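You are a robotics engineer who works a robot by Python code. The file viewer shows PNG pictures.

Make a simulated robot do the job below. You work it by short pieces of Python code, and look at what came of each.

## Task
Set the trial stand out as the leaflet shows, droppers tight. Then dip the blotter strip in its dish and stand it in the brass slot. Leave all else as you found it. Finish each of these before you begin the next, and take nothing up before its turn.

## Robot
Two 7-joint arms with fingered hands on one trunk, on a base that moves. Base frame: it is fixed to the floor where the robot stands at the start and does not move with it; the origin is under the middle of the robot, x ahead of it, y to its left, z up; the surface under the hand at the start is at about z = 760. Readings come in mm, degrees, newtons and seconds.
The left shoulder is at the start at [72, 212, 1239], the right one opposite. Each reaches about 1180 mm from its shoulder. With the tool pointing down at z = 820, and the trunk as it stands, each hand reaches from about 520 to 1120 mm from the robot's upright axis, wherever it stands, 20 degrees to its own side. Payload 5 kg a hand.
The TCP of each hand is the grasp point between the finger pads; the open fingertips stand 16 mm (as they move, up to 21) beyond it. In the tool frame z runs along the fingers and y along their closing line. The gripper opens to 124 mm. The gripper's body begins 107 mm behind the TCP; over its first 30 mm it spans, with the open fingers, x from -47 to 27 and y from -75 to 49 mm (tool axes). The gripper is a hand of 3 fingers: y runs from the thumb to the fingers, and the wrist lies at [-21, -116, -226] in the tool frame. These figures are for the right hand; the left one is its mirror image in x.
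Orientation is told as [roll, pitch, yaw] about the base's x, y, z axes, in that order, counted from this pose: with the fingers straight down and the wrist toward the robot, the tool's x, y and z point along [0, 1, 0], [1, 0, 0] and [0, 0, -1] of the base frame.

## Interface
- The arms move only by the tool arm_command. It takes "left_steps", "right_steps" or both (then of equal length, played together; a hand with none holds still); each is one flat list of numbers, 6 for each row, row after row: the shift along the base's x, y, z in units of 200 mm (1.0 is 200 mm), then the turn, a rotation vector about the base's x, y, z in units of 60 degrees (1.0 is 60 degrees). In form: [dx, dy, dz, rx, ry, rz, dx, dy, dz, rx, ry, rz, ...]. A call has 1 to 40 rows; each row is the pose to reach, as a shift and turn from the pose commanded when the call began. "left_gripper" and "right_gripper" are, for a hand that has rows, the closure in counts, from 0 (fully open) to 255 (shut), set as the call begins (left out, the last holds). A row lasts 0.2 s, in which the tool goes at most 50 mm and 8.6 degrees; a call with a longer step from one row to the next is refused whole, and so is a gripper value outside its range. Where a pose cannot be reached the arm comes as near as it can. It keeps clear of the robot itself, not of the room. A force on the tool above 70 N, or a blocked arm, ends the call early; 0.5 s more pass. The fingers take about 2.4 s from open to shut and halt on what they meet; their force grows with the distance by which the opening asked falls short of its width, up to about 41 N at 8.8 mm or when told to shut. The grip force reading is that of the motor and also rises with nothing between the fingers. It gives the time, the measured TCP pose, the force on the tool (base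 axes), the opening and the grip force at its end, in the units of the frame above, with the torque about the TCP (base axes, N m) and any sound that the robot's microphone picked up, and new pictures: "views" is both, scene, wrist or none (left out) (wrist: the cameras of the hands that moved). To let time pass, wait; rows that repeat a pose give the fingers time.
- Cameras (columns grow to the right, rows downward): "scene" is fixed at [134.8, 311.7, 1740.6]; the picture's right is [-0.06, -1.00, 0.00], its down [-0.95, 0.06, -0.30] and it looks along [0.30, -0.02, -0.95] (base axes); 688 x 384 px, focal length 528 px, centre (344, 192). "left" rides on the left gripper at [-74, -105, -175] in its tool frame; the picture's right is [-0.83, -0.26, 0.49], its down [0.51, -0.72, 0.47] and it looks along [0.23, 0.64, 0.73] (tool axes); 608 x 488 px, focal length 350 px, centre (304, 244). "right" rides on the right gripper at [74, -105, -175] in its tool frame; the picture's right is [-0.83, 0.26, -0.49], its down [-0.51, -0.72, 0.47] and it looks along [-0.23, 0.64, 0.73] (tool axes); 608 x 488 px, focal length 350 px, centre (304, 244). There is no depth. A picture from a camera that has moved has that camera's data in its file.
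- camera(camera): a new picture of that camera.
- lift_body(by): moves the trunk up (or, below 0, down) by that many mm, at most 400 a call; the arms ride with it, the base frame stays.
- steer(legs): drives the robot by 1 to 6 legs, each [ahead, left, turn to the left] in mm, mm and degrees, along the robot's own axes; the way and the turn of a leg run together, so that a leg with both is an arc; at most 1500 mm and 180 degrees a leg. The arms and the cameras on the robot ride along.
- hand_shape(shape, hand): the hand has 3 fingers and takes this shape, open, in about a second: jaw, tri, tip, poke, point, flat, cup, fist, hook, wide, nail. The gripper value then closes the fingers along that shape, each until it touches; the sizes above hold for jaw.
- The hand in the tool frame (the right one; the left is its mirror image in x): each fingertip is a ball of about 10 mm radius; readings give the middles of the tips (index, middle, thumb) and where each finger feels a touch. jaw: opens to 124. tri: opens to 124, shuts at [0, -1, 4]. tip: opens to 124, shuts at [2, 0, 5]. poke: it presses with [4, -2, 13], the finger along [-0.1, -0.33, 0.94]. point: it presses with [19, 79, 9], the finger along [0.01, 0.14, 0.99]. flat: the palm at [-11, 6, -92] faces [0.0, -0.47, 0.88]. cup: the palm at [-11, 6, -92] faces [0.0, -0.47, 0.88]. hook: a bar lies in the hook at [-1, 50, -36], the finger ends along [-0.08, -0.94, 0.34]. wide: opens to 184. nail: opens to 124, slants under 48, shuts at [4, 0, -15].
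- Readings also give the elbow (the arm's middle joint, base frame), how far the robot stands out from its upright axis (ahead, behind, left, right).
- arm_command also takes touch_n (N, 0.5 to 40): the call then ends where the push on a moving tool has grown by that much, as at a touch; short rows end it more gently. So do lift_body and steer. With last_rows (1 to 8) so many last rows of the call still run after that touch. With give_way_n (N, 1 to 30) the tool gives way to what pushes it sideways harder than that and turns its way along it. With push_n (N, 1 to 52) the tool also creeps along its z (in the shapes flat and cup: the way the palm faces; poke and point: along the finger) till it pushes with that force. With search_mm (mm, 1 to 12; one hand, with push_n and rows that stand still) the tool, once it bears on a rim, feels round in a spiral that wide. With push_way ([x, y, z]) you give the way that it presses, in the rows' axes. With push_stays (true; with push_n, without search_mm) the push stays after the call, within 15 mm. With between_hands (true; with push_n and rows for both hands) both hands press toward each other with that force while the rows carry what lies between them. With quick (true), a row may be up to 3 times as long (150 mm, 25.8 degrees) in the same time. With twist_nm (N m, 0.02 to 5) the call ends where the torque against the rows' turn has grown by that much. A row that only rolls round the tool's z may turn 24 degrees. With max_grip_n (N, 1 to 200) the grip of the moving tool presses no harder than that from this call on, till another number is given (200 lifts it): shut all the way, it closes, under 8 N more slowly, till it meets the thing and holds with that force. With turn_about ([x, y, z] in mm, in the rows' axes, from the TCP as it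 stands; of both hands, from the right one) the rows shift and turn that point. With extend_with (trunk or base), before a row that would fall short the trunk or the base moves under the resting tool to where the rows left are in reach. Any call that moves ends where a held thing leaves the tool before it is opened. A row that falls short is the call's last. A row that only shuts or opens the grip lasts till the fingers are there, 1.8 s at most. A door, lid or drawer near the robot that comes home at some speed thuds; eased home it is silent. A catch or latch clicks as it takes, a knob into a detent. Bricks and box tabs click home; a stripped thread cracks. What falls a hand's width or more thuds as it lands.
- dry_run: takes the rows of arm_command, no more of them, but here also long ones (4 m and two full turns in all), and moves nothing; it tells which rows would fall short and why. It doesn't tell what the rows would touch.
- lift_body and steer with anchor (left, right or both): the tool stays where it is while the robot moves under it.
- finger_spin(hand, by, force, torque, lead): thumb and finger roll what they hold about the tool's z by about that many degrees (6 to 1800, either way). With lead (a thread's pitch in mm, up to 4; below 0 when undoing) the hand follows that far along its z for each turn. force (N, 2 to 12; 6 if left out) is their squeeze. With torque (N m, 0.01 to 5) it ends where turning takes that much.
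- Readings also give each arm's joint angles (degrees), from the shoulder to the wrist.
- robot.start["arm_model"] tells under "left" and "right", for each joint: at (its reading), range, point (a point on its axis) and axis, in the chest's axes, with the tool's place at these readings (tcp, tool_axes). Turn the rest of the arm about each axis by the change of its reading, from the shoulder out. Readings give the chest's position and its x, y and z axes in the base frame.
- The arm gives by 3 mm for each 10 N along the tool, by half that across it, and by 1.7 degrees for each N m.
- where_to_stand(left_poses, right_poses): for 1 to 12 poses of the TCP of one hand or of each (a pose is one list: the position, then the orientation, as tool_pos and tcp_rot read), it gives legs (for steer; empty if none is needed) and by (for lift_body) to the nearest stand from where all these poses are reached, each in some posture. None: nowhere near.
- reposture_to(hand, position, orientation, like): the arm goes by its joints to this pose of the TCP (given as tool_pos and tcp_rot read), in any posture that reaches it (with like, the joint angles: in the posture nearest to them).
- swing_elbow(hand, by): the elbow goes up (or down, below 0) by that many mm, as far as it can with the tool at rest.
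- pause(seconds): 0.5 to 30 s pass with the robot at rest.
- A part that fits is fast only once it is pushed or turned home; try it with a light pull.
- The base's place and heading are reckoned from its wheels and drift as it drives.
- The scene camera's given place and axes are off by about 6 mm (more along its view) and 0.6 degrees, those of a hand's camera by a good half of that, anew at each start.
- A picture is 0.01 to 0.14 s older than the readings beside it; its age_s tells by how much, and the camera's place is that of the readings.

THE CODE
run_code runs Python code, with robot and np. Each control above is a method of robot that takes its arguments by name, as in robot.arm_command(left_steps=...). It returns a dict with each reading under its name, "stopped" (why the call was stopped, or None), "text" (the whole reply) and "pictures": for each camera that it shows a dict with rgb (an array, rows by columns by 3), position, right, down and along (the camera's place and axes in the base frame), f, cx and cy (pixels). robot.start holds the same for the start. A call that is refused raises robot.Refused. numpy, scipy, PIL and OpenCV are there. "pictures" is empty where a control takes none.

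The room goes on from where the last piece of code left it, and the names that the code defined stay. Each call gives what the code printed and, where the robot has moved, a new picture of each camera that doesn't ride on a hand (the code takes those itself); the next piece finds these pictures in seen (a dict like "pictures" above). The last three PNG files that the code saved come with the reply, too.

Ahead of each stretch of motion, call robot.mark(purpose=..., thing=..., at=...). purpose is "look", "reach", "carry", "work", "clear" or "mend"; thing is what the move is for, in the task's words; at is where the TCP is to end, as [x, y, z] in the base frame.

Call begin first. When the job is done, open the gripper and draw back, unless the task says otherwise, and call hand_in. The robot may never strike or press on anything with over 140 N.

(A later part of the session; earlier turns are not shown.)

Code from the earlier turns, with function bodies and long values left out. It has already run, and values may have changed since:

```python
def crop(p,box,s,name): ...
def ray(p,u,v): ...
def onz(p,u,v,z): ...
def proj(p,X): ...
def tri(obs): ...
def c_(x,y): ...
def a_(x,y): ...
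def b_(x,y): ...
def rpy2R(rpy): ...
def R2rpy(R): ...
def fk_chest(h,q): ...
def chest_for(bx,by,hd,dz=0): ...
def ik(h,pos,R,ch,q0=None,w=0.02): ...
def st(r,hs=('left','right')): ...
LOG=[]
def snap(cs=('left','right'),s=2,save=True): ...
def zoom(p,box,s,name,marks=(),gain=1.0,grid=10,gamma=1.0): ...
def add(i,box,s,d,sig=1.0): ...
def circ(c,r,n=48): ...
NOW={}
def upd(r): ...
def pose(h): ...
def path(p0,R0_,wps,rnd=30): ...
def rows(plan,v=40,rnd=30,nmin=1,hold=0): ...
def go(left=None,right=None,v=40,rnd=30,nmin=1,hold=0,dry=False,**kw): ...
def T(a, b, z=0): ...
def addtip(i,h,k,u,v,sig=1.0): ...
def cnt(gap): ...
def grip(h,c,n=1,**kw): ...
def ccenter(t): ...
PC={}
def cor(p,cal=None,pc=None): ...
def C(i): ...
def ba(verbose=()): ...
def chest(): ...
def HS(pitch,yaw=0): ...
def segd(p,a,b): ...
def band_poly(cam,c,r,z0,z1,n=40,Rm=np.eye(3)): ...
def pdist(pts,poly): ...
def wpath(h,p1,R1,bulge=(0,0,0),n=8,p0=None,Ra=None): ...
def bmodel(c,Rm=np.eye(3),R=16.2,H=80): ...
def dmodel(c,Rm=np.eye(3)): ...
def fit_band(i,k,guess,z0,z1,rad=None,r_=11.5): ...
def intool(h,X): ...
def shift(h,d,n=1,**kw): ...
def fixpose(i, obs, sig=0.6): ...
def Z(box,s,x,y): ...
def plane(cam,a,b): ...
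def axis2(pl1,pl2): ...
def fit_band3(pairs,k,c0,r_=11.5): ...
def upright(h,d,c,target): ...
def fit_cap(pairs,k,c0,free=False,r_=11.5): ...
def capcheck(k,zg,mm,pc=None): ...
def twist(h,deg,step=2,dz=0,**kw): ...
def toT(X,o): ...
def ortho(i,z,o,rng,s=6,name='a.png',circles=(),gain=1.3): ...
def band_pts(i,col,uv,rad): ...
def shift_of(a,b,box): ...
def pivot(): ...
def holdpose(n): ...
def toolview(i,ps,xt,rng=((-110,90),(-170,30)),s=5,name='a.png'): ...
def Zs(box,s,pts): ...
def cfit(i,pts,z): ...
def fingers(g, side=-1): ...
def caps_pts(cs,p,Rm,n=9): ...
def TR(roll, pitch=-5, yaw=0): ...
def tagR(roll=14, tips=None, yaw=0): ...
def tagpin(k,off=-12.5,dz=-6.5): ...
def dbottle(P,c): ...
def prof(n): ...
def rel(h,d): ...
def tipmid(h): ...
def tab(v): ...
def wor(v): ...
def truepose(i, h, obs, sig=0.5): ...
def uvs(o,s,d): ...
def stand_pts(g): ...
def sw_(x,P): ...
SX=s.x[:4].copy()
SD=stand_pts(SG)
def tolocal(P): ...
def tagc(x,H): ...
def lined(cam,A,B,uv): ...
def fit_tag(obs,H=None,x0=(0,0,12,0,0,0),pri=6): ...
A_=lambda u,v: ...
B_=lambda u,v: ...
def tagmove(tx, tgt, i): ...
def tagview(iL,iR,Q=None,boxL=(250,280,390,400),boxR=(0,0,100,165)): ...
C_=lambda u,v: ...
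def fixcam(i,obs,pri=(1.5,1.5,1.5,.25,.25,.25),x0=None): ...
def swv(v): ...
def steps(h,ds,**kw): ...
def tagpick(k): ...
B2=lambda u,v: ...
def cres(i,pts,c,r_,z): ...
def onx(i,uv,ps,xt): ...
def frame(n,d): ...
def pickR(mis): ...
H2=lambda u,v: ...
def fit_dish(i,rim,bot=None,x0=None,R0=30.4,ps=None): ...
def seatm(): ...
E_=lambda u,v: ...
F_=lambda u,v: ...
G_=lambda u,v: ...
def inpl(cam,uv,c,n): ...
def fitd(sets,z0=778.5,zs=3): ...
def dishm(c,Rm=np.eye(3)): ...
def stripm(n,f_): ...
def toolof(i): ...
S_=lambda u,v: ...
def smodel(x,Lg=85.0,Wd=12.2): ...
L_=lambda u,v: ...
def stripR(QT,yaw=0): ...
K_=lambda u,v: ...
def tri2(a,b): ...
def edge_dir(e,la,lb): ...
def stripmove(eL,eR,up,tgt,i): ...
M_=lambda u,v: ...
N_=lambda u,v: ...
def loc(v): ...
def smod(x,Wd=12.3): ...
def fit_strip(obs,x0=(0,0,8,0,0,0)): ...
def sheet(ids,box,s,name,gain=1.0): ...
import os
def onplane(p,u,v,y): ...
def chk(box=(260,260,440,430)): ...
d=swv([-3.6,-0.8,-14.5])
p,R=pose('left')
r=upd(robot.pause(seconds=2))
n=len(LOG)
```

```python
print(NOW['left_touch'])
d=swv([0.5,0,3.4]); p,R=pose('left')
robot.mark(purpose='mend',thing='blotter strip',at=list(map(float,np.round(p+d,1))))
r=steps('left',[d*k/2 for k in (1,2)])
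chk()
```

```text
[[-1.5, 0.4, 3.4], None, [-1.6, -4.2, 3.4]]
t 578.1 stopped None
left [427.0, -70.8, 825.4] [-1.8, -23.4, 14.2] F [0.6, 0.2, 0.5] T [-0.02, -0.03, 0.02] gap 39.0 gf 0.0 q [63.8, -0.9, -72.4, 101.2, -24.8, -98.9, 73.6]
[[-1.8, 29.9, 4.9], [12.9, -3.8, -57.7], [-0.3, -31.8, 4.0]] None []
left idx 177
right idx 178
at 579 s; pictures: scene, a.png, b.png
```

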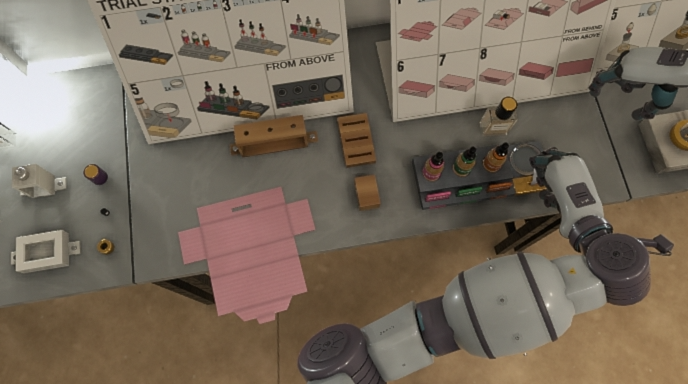

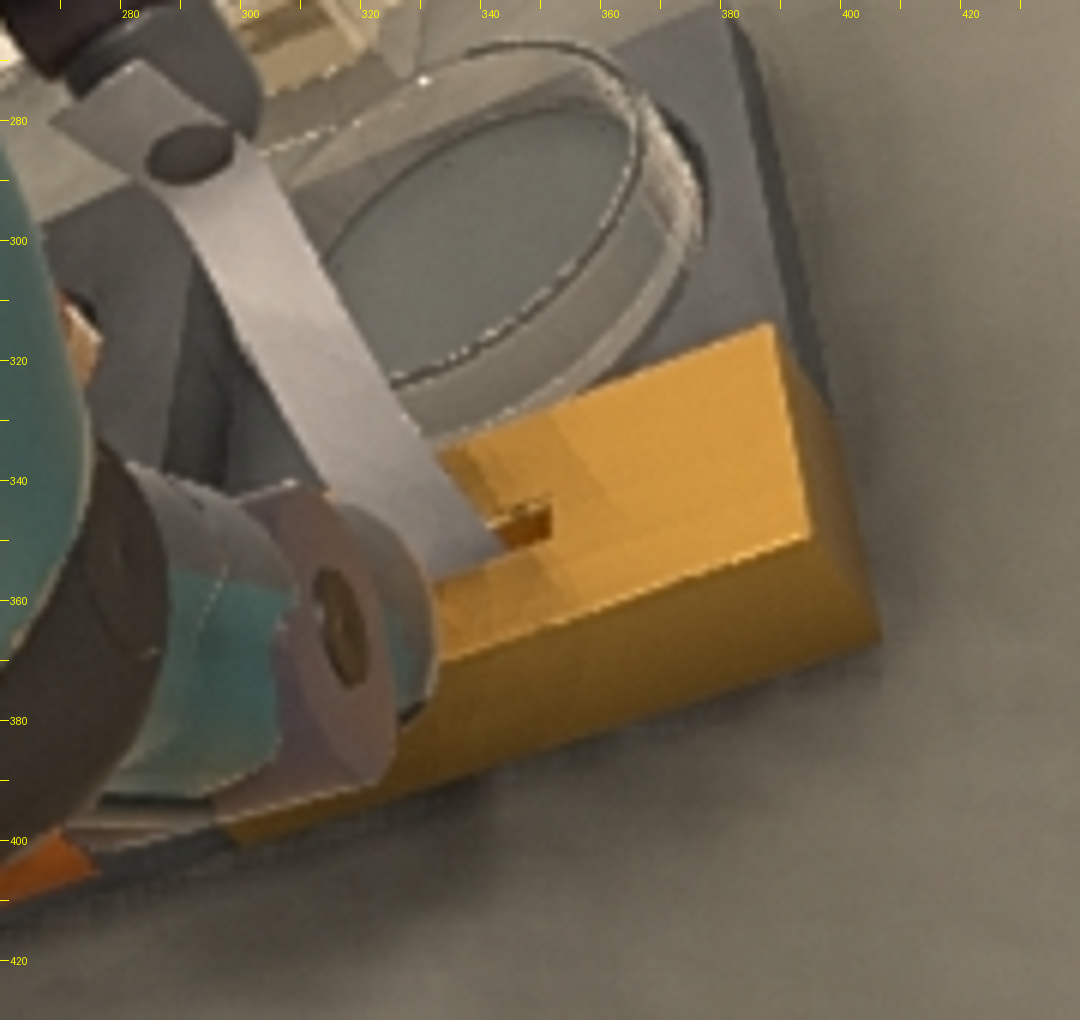

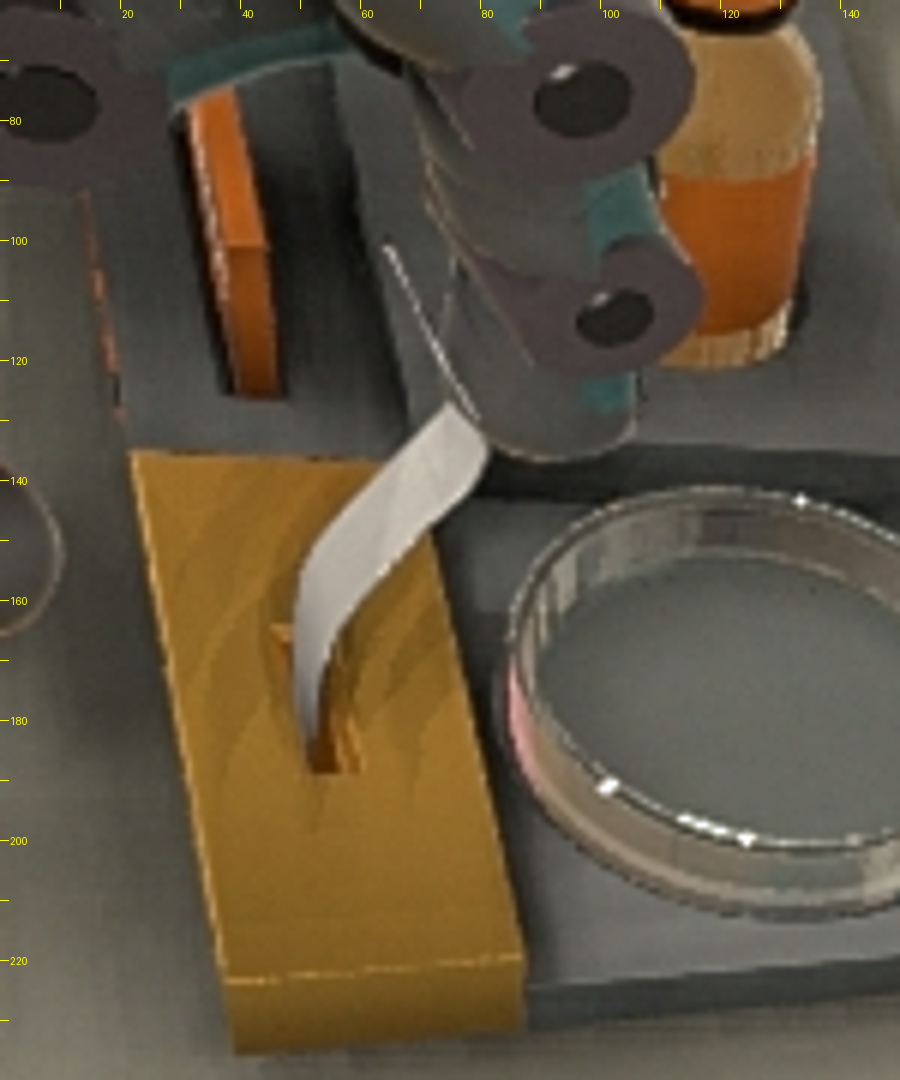

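```python
S0=sw_(SX,(np.array(SD['qFL'])+np.array(SD['qBR']))/2); print(S0,loc(S0))
def W(v): return S0+swv(v)
def rightR(lam,e):
    lam,e=np.radians([lam,e]); u=swv([np.sin(lam),0,np.cos(lam)]); n=swv([np.cos(lam),0,-np.sin(lam)]); Y=swv([0,1,0])
    z=np.cos(e)*Y-np.sin(e)*u; return np.c_[np.cross(n,z),n,z]
pl,Rl=pose('left'); pr,Rr_=pose('right')
lcam=pl+Rl@[-74,-105,-175]; lwr=pl+Rl@[21,-116,-226]
print('left cam',loc(lcam),'wrist',loc(lwr),'index',loc(pl+Rl@[-1.8,29.9,4.9]),'thumb',loc(pl+Rl@[-0.3,-31.8,4]))
for e in (25,35,45):
    Rg=rightR(18,e); Pg=W([11,-5,27])-Rg[:,2]*4.5
    cam=Pg+Rg@[74,-105,-175]; wr=Pg+Rg@[-21,-116,-226]
    print(e,R2rpy(Rg),Pg,'cam',loc(cam),'wr',loc(wr),'d cam-cam',np.linalg.norm(cam-lcam),'wr-cam',np.linalg.norm(wr-lcam),'wr-wr',np.linalg.norm(wr-lwr))
    go(right=[(Pg-50*Rg[:,2],Rg),(Pg,Rg)],dry=True)
```

```text
[433.25 -71.63 779.61] [0. 0. 0.]
left cam [-161.5   -89.91  166.75] wrist [-204.04    1.54  206.43] index [23.22  3.71 53.22] thumb [-33.39  -2.84  29.5 ]
25 [65.   18.    6.06] [445.73 -79.44 808.42] cam [ -44.69 -136.41  195.38] wr [ -75.1  -222.78  137.39] d cam-cam 128.93392010016345 wr-cam 161.18158559978284 wr-wr 267.7839190831916
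every row is in reach
right fingertips at the last pose, as now bent (base frame): [[482.0, -70.0, 795.0], [449.0, -135.0, 823.0], [402.0, -80.0, 822.0]]
35 [55.   18.    6.06] [445.9  -79.03 809.06] cam [ -38.31 -109.59  215.02] wr [ -63.78 -205.86  172.22] d cam-cam 133.75527283056584 wr-cam 151.72774993069112 wr-wr 252.6942428695004
every row is in reach
right fingertips at the last pose, as now bent (base frame): [[482.0, -70.0, 795.0], [452.0, -131.0, 833.0], [402.0, -80.0, 822.0]]
45 [45.   18.    6.06] [446.03 -78.51 809.63] cam [-33.47 -79.6  229.93] wr [ -53.55 -182.84  203.73] d cam-cam 143.13641723685683 wr-cam 147.15960573251925 wr-wr 238.01041451689127
every row is in reach
right fingertips at the last pose, as now bent (base frame): [[482.0, -70.0, 795.0], [454.0, -126.0, 842.0], [402.0, -80.0, 822.0]]
at 581 s; pictures: scene
```

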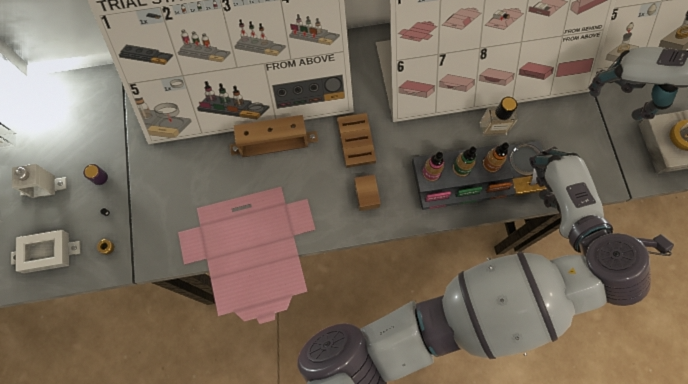

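```python
Rg=rightR(18,35); Pg=W([11.6,-4.5,28])-Rg[:,2]*4.5
pre=Pg-40*Rg[:,2]
pl,Rl=pose('left')
robot.mark(purpose='mend',thing='blotter strip',at=list(map(float,np.round(pre,1))))
r=go(left=[(pl+np.array([1.0,1.2,3.3]),Rl)],right=[(pre,Rg)],v=35,right_gripper=cnt(17),max_grip_n=6)
print(r['right_fingertips'],r['left_fingertips'])
o=snap(); n=len(LOG); PC[n-2]=PC[167]
zoom(LOG[-2],(260,260,440,430),6,'a.png')
```

```text
t 585.0 stopped None
left [429.4, -69.7, 829.1] [-1.8, -23.4, 14.2] F [0.3, 0.2, -0.3] T [0.0, -0.01, 0.02] gap 37.7 gf 0.0 q [63.9, -0.9, -72.1, 101.3, -24.6, -98.9, 73.4]
right [454.2, -109.9, 833.6] [54.8, 17.8, 6.1] F [-0.4, -0.1, -0.1] T [0.01, 0.0, 0.0] gap 14.6 gf 0.1 q [76.7, 73.8, -74.1, 102.0, 119.2, -29.2, 25.3]
[[2.4, 18.0, 5.0], [-12.9, -4.0, -56.8], [0.3, -20.9, 3.9]] [[-0.2, 29.4, 5.0], [12.9, -3.8, -57.7], [-0.3, -31.8, 4.0]]
left idx 179
right idx 180
at 586 s; pictures: scene, left.png, right.png, a.png
```

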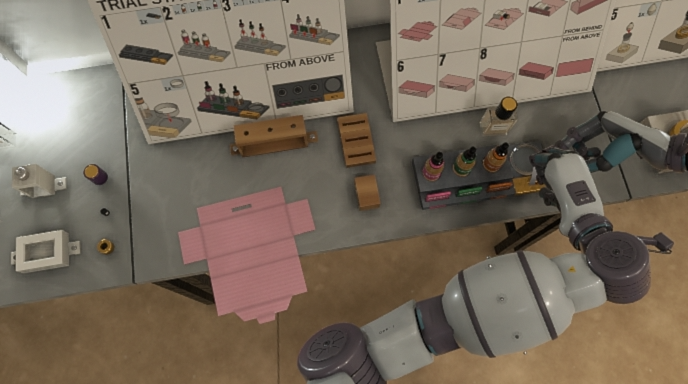

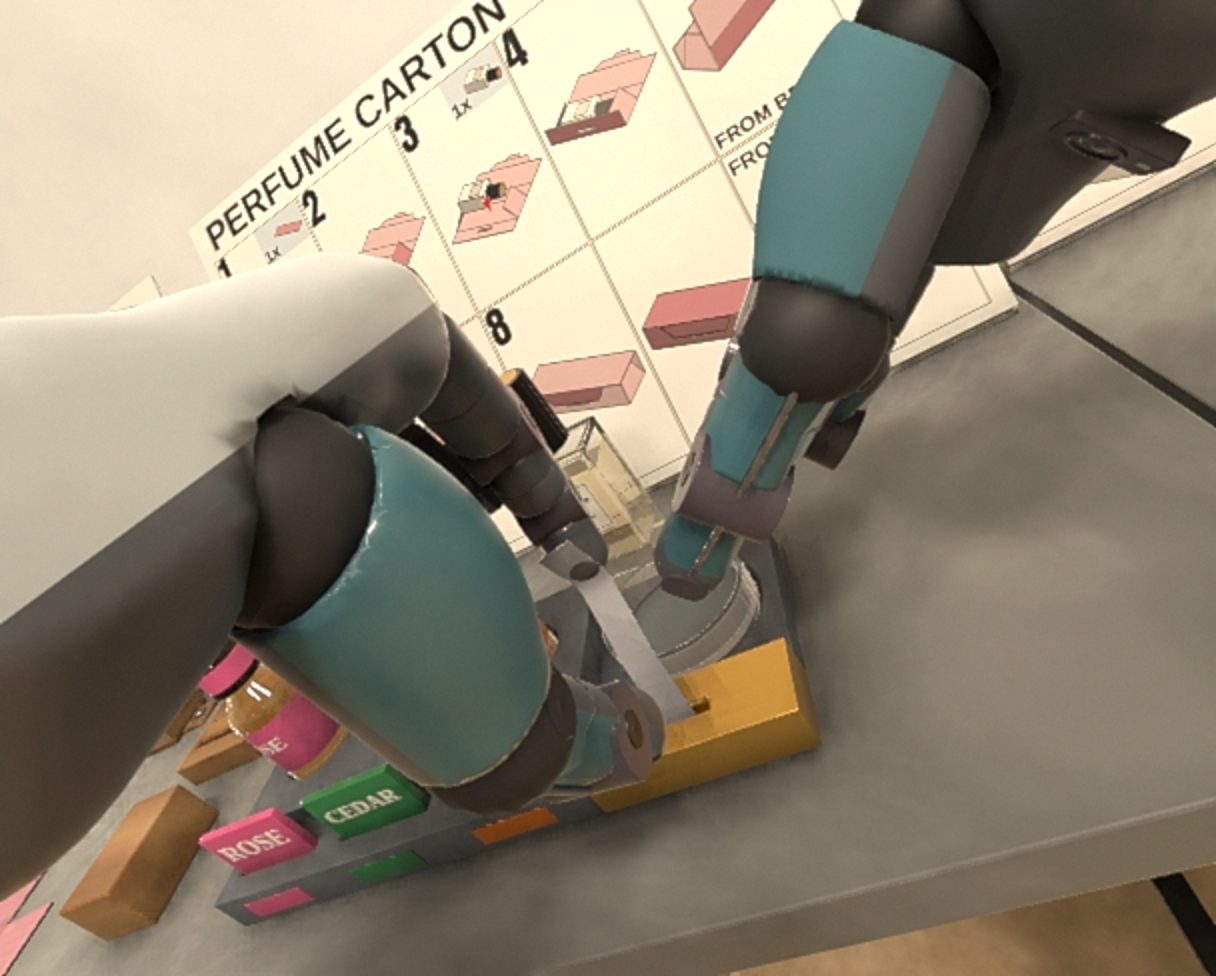

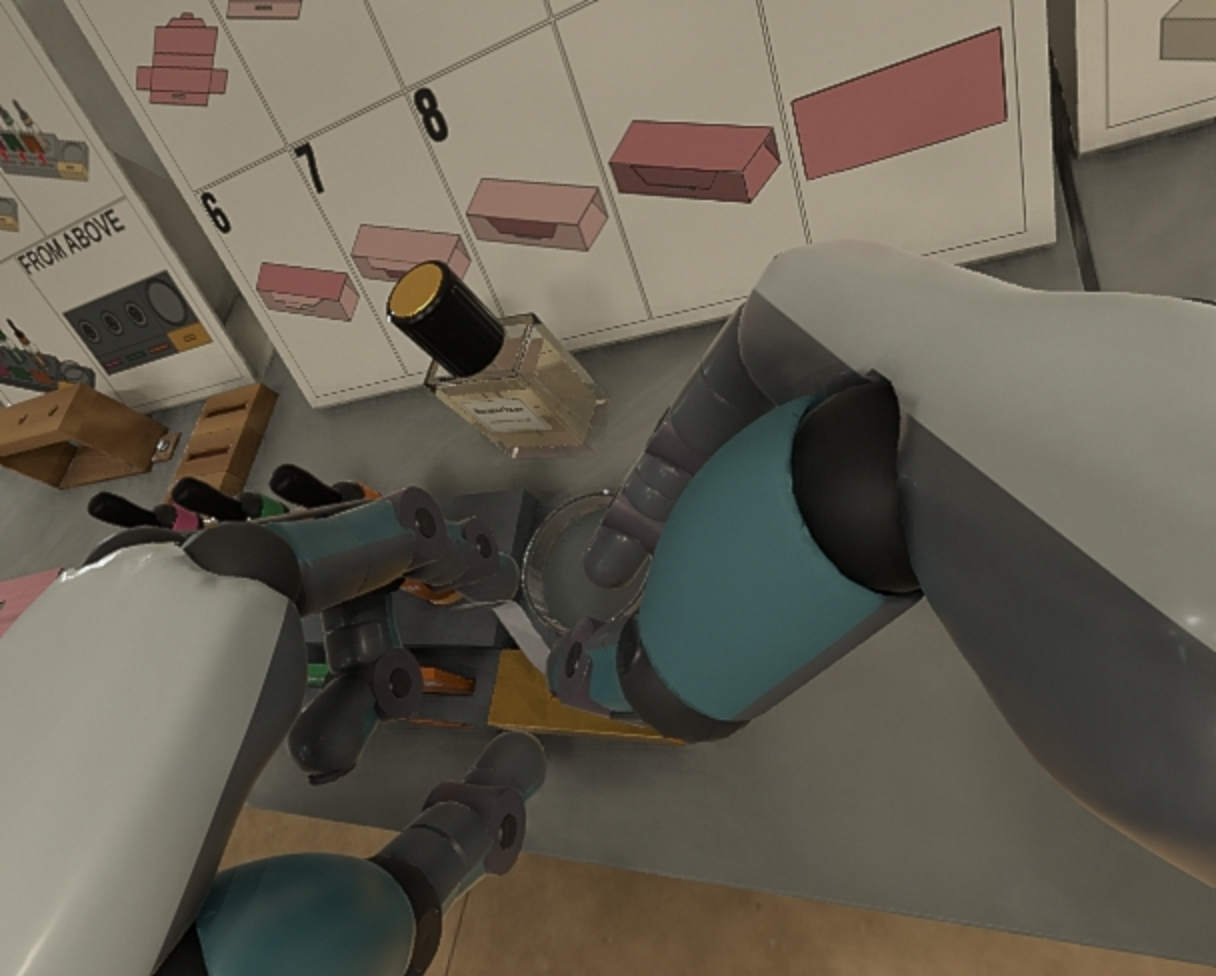

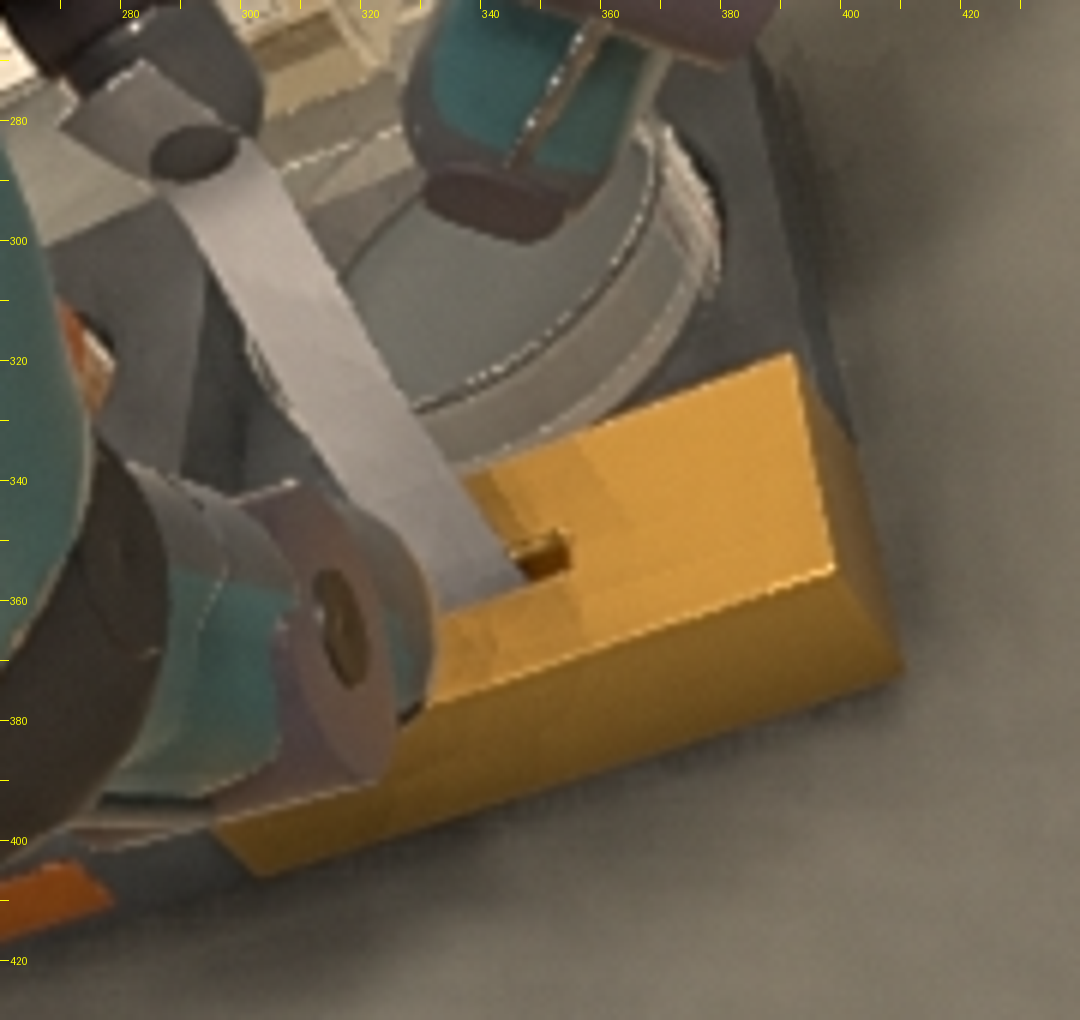

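```python
PC[180]=PC[160]
mk=[proj(C(180),sw_(SX,SD[k])) for k in('bFL','bFR','bBL','bBR','uFR','uBR')]
zoom(LOG[180],(220,270,360,385),8,'b.png',gain=1.7,marks=mk)
print(np.round(mk,1))
print({k:np.round(proj(C(179),sw_(SX,SD[k])),1) for k in('bFL','bFR','bBR','qFR','qBR')})
pl,Rl=pose('left'); pr,Rr_=pose('right')
print('Lidx',loc(pl+Rl@[-0.2,29.4,5]),proj(C(180),pl+Rl@[-0.2,29.4,5]),'Lthumb',proj(C(180),pl+Rl@[-0.3,-31.8,4]))
print('Rthumb',loc(pr+Rr_@[0.3,-20.9,3.9]),proj(C(179),pr+Rr_@[0.3,-20.9,3.9]))
```

```text
[[242.9 362.2]
 [332.  369.8]
 [250.1 325.3]
 [335.9 327.4]
 [245.3 323.3]
 [261.2 244.2]]
{'bFL': array([290.2, 393.4]), 'bFR': array([400.3, 356.4]), 'bBR': array([393. , 320.3]), 'qFR': array([356.9, 356.4]), 'qBR': array([356.3, 348.4])}
Lidx [25.1   6.08 56.59] [243.78 291.47] Lthumb [257.52 384.84]
Rthumb [ -3.72 -36.92  58.47] [348.65 277.14]
at 586 s; pictures: b.png
```

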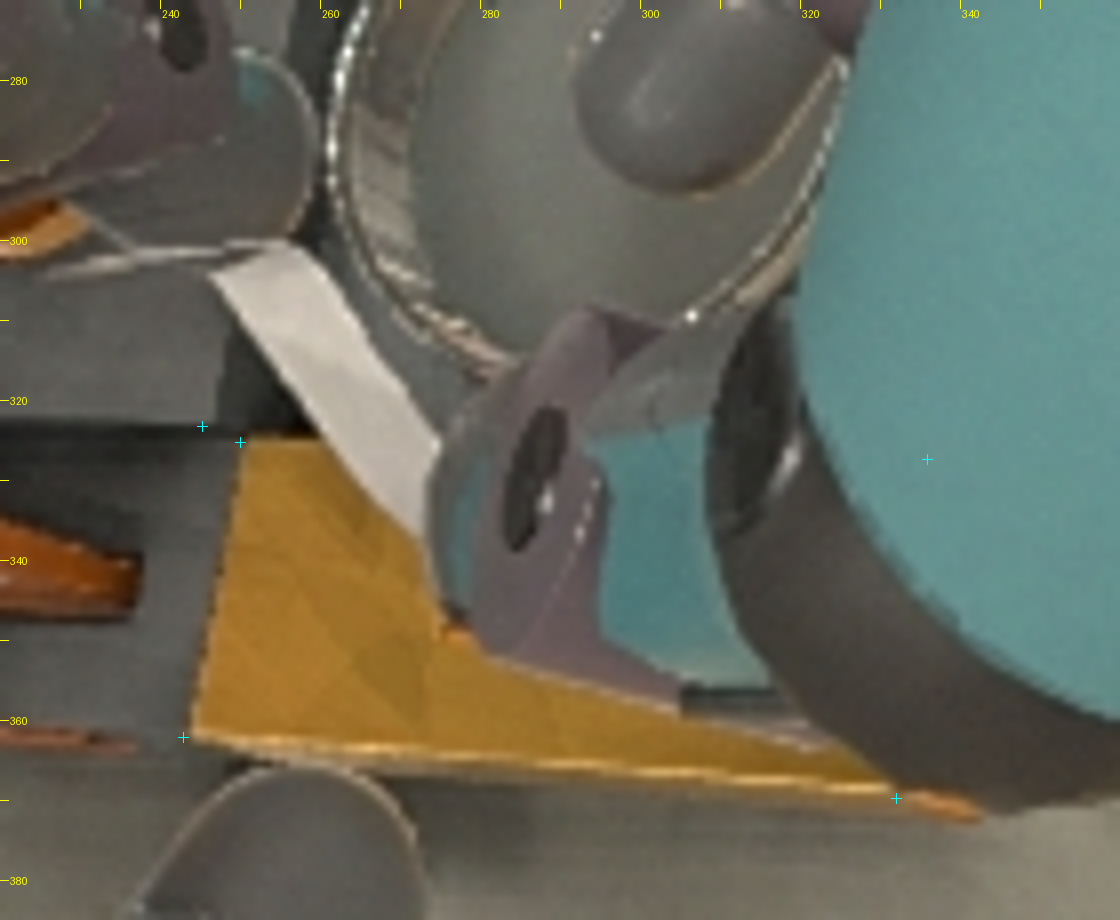

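```python
fixcam(179,{'bFR':(398.9,354.6),'bBR':(391.8,318.9),'qFR':(355.2,354.7),'qBR':(354.8,347.5)},x0=PC[167])
fixcam(180,{'bFL':(244,361.7),'bBL':(250.8,324.5)},x0=PC[160])
def edge3d(cl,a,b,cr,pts):
    o,d1=ray(cl,*a);_,d2=ray(cl,*b);n=np.cross(d1,d2)
    for uv in pts:
        q,d=ray(cr,*uv); X=q+d*((o-q)@n)/(d@n); print(uv,np.round(loc(X),1),np.round(proj(cl,X),1))
edge3d(C(179),(302,283.7),(337,339),C(180),[(257.8,301),(265,311.8),(270,319),(275,325.2)])
edge3d(C(179),(288,294),(318.5,344),C(180),[(246.3,304),(255,316),(261,324.7),(266,331.5),(272.5,337.5)])
print('Rthumb seen at ~(345,276)?; model',proj(C(179),pr+Rr_@[0.3,-20.9,3.9]))
print(loc(toolof(180)[0]),loc(pr),loc(toolof(179)[0]),loc(pl))
```

```text
179 [ 0.24 -0.38 -1.11  0.1  -0.37 -0.06] [-0.1  0.2 -0.2 -0.   0.3  0.3  0.1 -0.5]
180 [-1.79 -0.7  -0.17 -0.06 -0.04  0.06] [-0.2 -0.2  0.1  0.2]
(257.8, 301) [20.2 -0.6 48.9] [303.  285.3]
(265, 311.8) [15.1 -2.  40.4] [311.4 298.6]
(270, 319) [11.7 -2.9 34.3] [317.4 308. ]
(275, 325.2) [ 9.  -3.5 27.6] [323.4 317.4]
(246.3, 304) [19.5 12.1 44.7] [290.3 297.8]
(255, 316) [13.9 10.8 33.7] [300.1 313.8]
(261, 324.7) [ 9.5  9.7 26.1] [307.2 325.5]
(266, 331.5) [ 6.2  9.  19.3] [313.3 335.5]
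(272.5, 337.5) [4.  9.3 8.9] [320.9 347.9]
Rthumb seen at ~(345,276)?; model [346.97 275.37]
[  9.73 -38.45  59.4 ] [ 16.8  -40.26  53.99] [-2.71  2.08 48.36] [-3.62  2.33 49.49]
at 586 s; pictures: none, as the robot has not moved
```

```python
cp=W([9.0,-2.3,27.5]); Pg=cp-Rg@np.array([1.5,-0.7,4.7])
robot.mark(purpose='mend',thing='blotter strip',at=list(map(float,np.round(Pg,1))))
r=go(right=[(Pg,Rg)],v=14)
pr,Rr_=pose('right'); print(Pg,pr-Pg,r['right_fingertips'],[loc(pr+Rr_@t) for t in r['right_fingertips']])
def chk2():
    o=snap(save=False); n=len(LOG); PC[n-2]=PC[179]; PC[n-1]=PC[180]
    zoom(LOG[-2],(255,245,405,395),7,'a.png',gain=1.15)
    zoom(LOG[-1],(220,250,370,385),7,'b.png',gain=1.7)
chk2()
```

```text
t 588.3 stopped None
right [445.1, -76.1, 808.4] [55.2, 17.7, 6.2] F [0.2, 0.9, -0.2] T [0.01, -0.02, -0.02] gap 14.6 gf 0.1 q [75.6, 71.2, -75.6, 102.9, 115.2, -25.5, 28.4]
[444.05 -77.54 808.29] [1.05 1.44 0.11] [[2.4, 18.0, 5.0], [-12.9, -4.0, -56.8], [0.3, -20.9, 3.9]] [array([28.18, -0.17, 22.48]), array([ 14.28, -59.69,  50.8 ]), array([-9.21, -2.37, 33.26])]
left idx 181
right idx 182
at 589 s; pictures: scene, a.png, b.png
```

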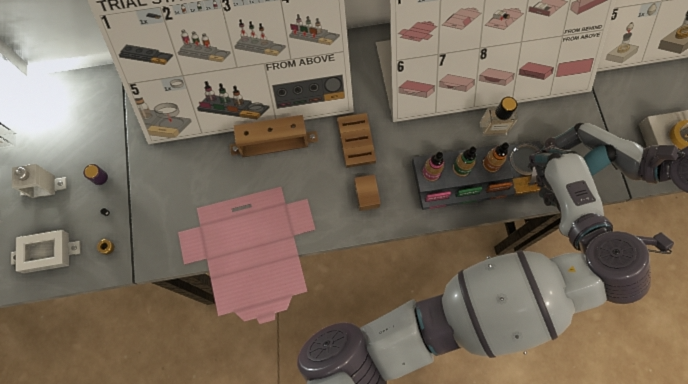

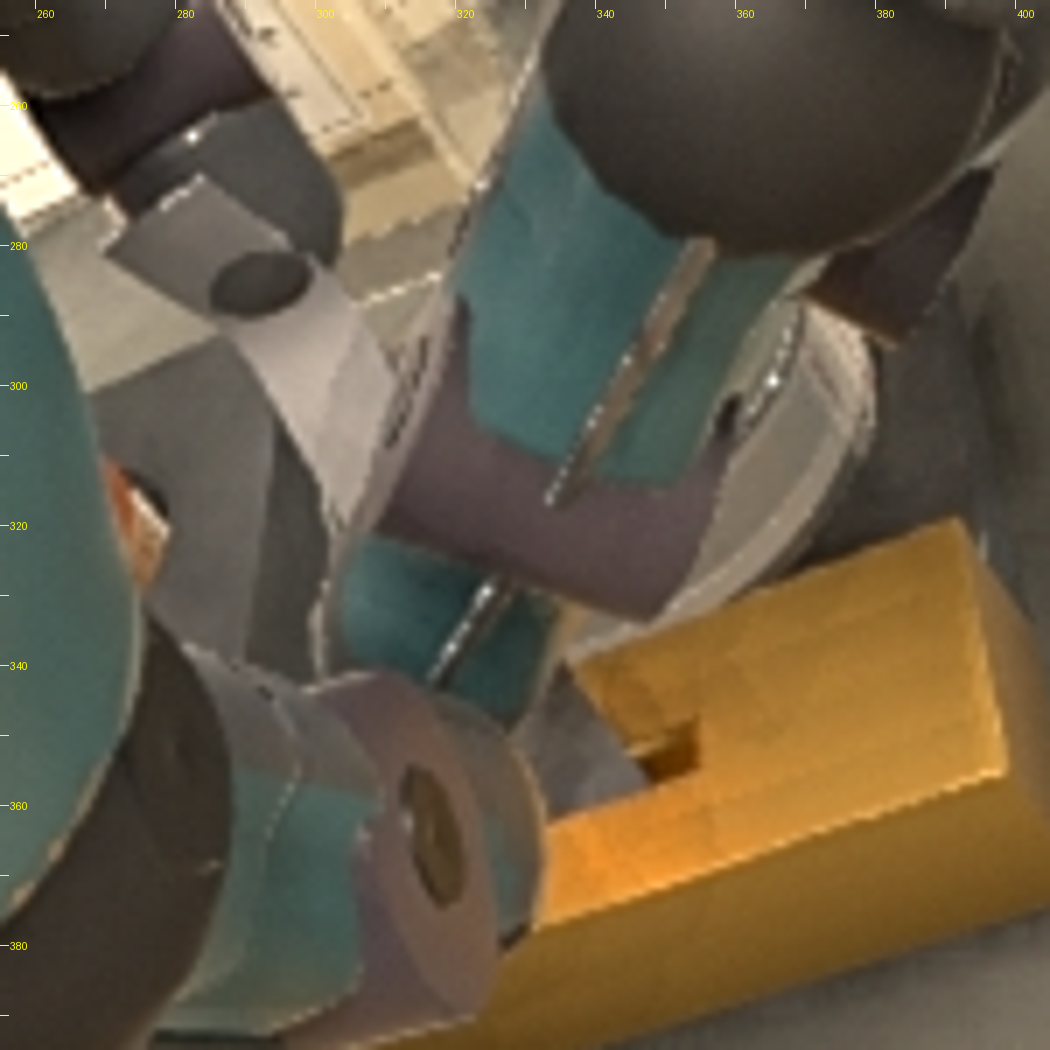

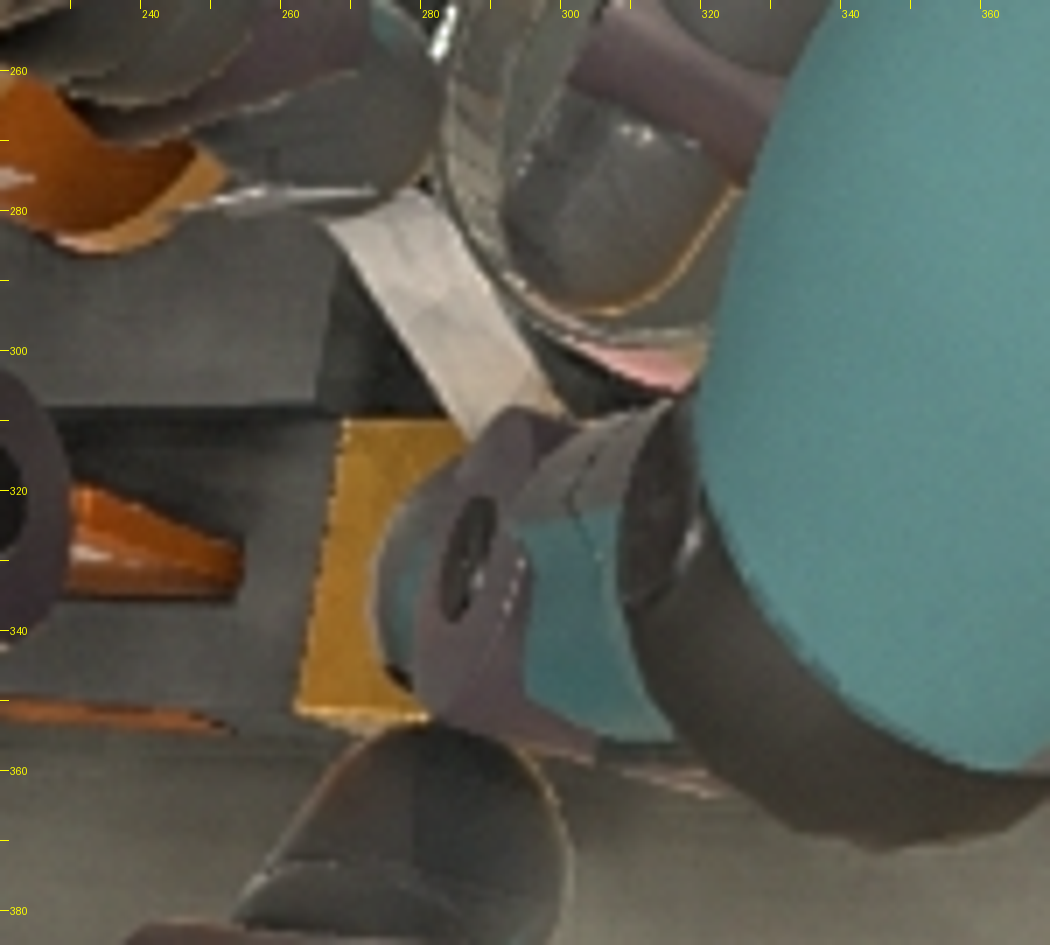

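```python
r=steps('right',[(0,0,0)]*3,right_gripper=254)
print(r['right_finger_gap'],r['right_finger_force'],r['right_fingertips'])
chk2()
```

```text
t 592.6 stopped None
right [445.2, -76.3, 808.5] [55.2, 17.7, 6.2] F [1.0, -0.1, -0.4] T [-0.06, -0.01, 0.0] gap 0.2 gf 6.2 q [75.6, 71.2, -75.6, 102.9, 115.2, -25.5, 28.4]
[[3.6, 6.2, 5.7], [-13.2, -5.4, -61.2], [0.4, -10.1, 4.5]] None []
0.2 6.2 [[3.6, 6.2, 5.7], [-13.2, -5.4, -61.2], [0.4, -10.1, 4.5]]
left idx 183
right idx 184
at 593 s; pictures: scene, a.png, b.png
```

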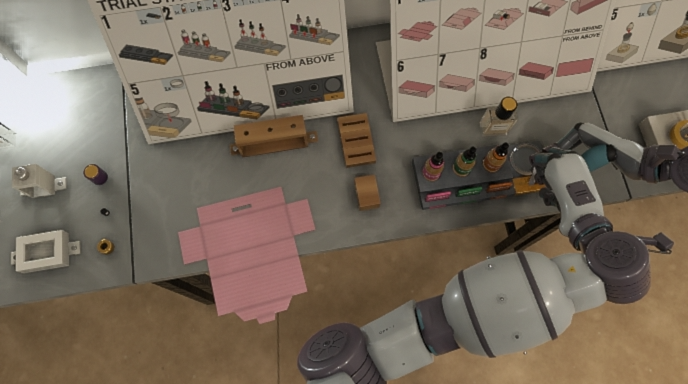

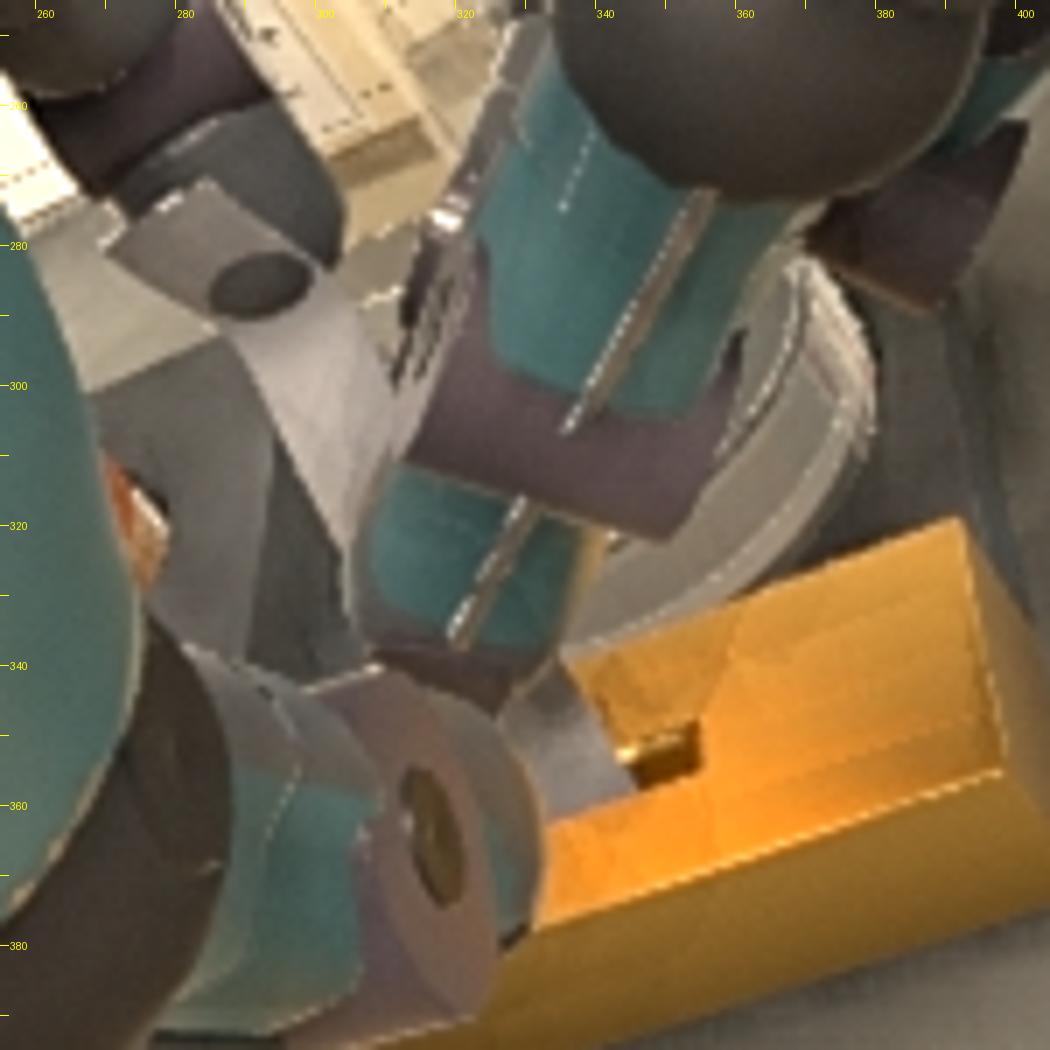

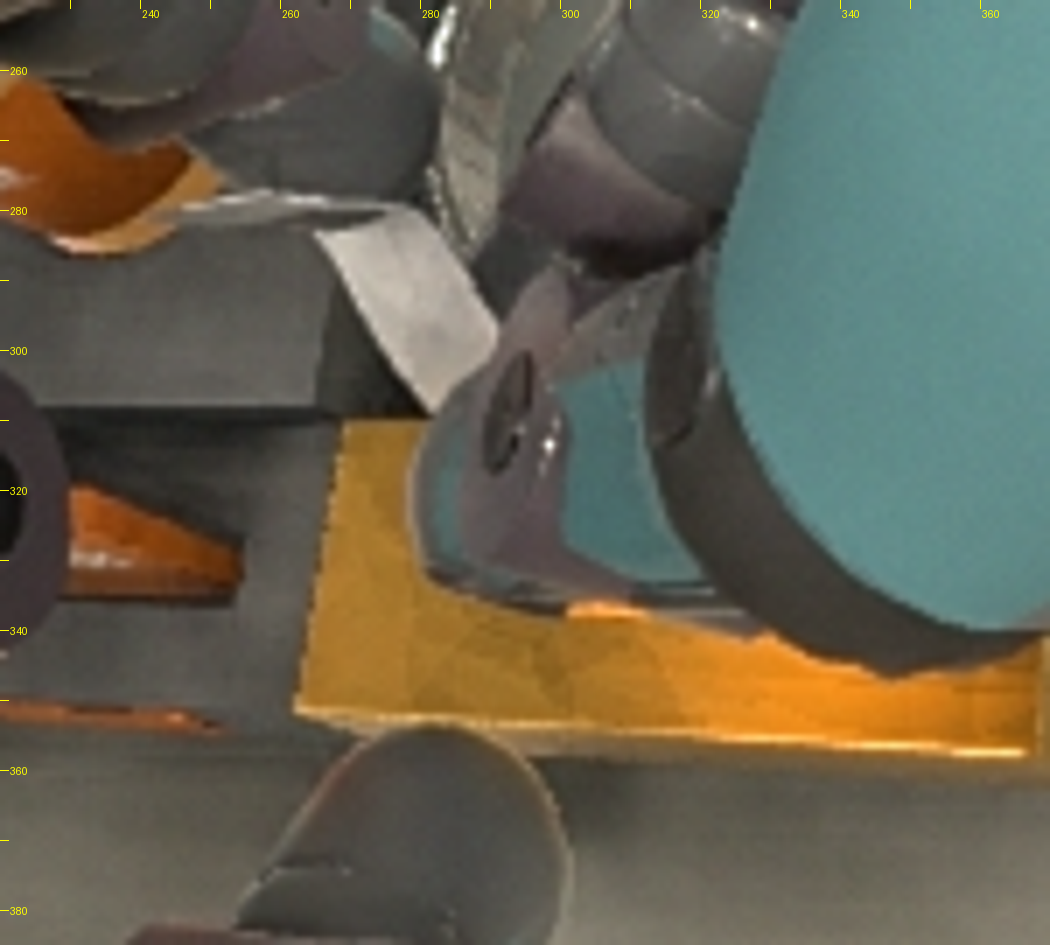

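```python
d=swv([0.42,0.05,0.9])*9; pl,Rl=pose('left')
robot.mark(purpose='mend',thing='blotter strip',at=list(map(float,np.round(pl+d,1))))
r=steps('left',[d*k/9 for k in range(1,10)],touch_n=6)
print(pose('left')[0]-pl); print(r['text'])
chk2()
```

```text
t 595.3 stopped stopped in row 8 (left hand): the force on the tool changed by as much as was asked; the commanded pose now lies on the row's line, as far along as the tool got
left [430.2, -71.3, 832.2] [-1.7, -23.1, 14.2] F [-2.4, -0.2, -3.3] T [0.02, 0.02, -0.02] gap 40.0 gf 0.1 q [64.0, -1.1, -71.6, 101.4, -24.3, -99.1, 72.8]
[[-1.0, 30.8, 4.8], [12.9, -3.8, -57.7], [-0.3, -31.8, 4.0]] None []
[ 0.7 -1.5  3.1]
clock: 595.3
left_tool_pos: [430.2, -71.3, 832.2]
left_tcp_rot: [-1.7, -23.1, 14.2]
left_wrist_force: [-2.4, -0.2, -3.3]
left_torque: [0.02, 0.02, -0.02]
left_finger_gap: 40.0
left_finger_force: 0.1
left_shape: tip
left_fingertips: [[-1.0, 30.8, 4.8], [12.9, -3.8, -57.7], [-0.3, -31.8, 4.0]]
left_joint angles: [64.0, -1.1, -71.6, 101.4, -24.3, -99.1, 72.8]
left_elbow: [110.7, 312.8, 863.5]
right_tool_pos: [447.1, -77.0, 810.9]
right_tcp_rot: [55.3, 17.7, 6.2]
right_wrist_force: [1.1, 1.1, 3.6]
right_torque: [0.05, 0.01, -0.04]
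right_finger_gap: 0.2
right_finger_force: 6.4
right_shape: tip
right_fingertips: [[3.9, 6.9, 6.7], [-13.3, -3.3, -70.6], [0.4, -10.1, 4.5]]
right_joint angles: [75.8, 71.3, -75.5, 103.0, 115.2, -25.7, 28.7]
right_elbow: [60.6, -521.8, 1120.4]
left joints allow a turn about the tool's z of: [220.0, -50.0]
trunk travel left (down, up): [-433.0, 130.0]
robot x, y, heading: [-233.4, 103.5, 6.7]
stands out: [727.0, 260.0, 283.0, 737.0]
chest position: [-180.2, 110.3, 1248.5]
chest axes: [[0.8831, 0.1047, -0.4573], [-0.1177, 0.9931, 0.0], [0.4542, 0.0538, 0.8893]]
stopped in row 8 (left hand): the force on the tool changed by as much as was asked; the commanded pose now lies on the row's line, as far along as the tool got
left idx 185
right idx 186
at 596 s; pictures: scene, a.png, b.png
```

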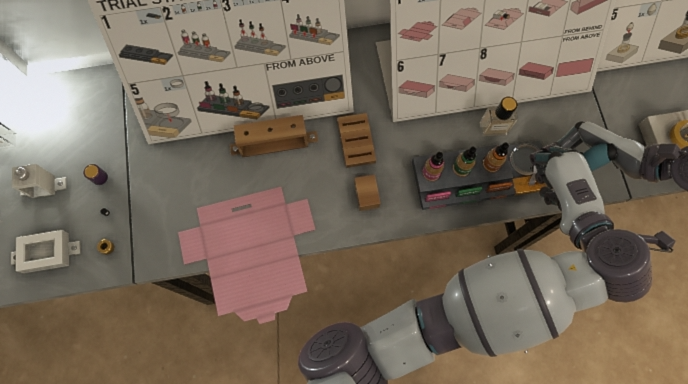

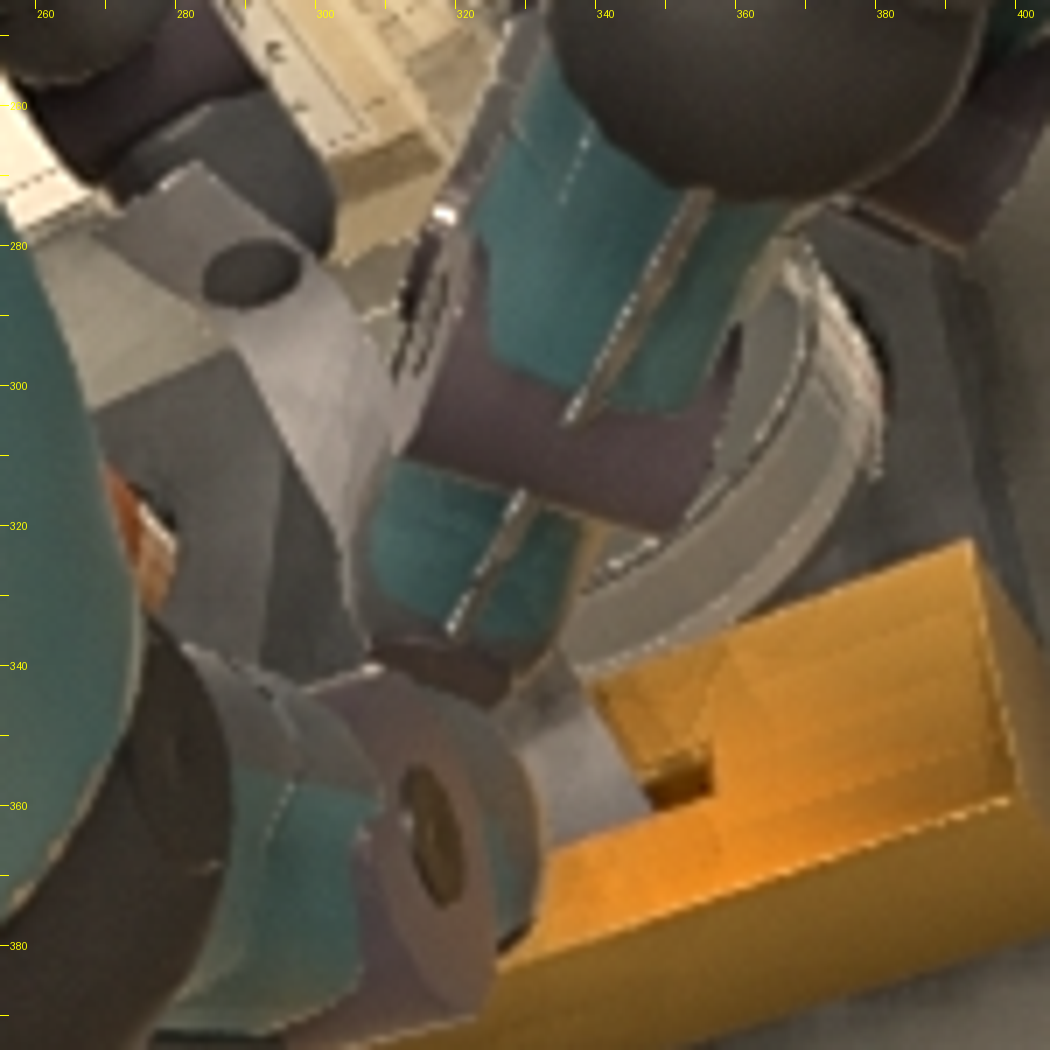

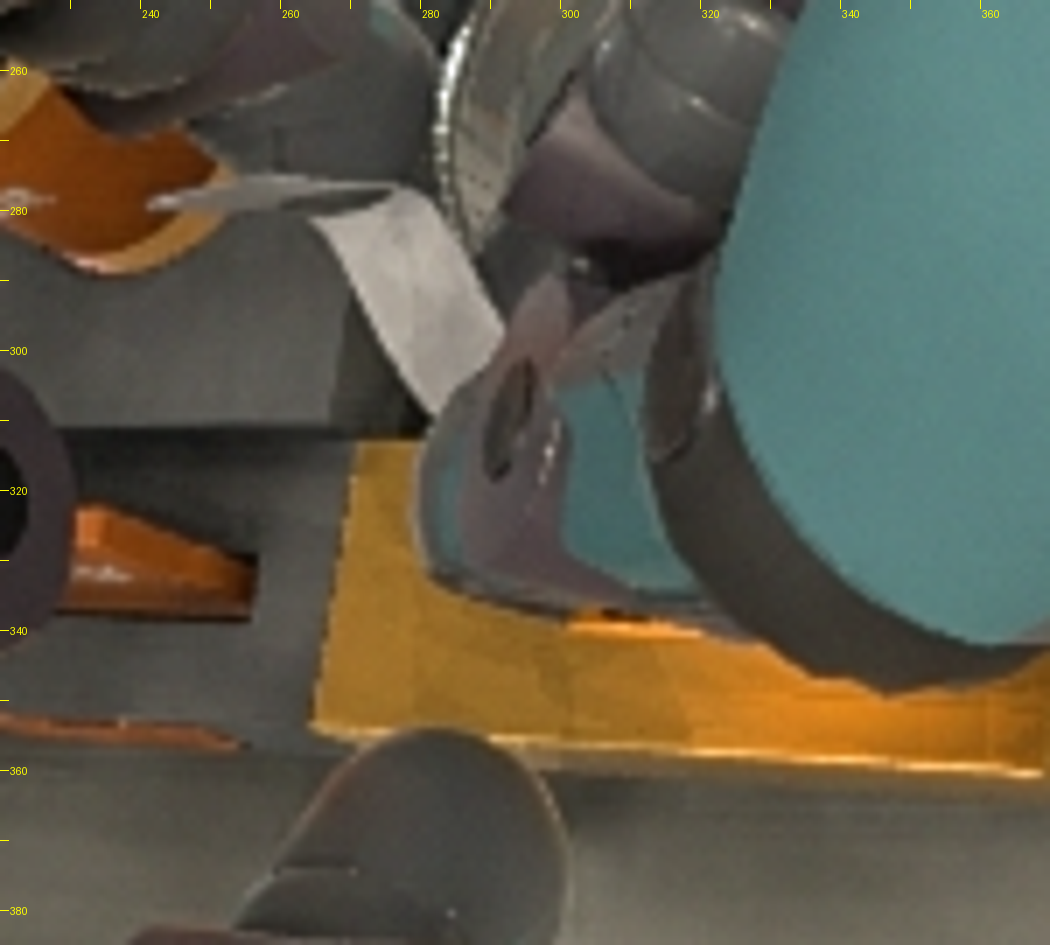

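```python
pl,Rl=pose('left'); u=swv([0.42,0.05,0.9])
d=-12.5*Rl[:,1]-2.3*u
robot.mark(purpose='mend',thing='blotter strip',at=list(map(float,np.round(pl+d,1))))
r=steps('left',[d*k for k in (0.4,0.75,1,1)],left_gripper=120)
print(pose('left')[0]-pl,d,r['right_wrist_force'],r['right_tool_pos'])
chk2()
```

```text
t 597.3 stopped None
left [418.0, -73.7, 824.8] [-1.8, -23.4, 14.2] F [-2.6, -0.3, -2.1] T [-0.03, 0.08, 0.0] gap 68.9 gf 0.1 q [62.8, -1.1, -72.7, 101.9, -25.7, -99.3, 73.4]
[[0.3, 46.2, 5.1], [12.9, -3.8, -57.7], [0.5, -43.9, 3.8]] None []
[-12.2  -2.4  -7.4] [-12.09  -3.04  -6.97] [2.0, 0.7, 2.7] [447.1, -76.9, 810.6]
left idx 187
right idx 188
at 598 s; pictures: scene, a.png, b.png
```

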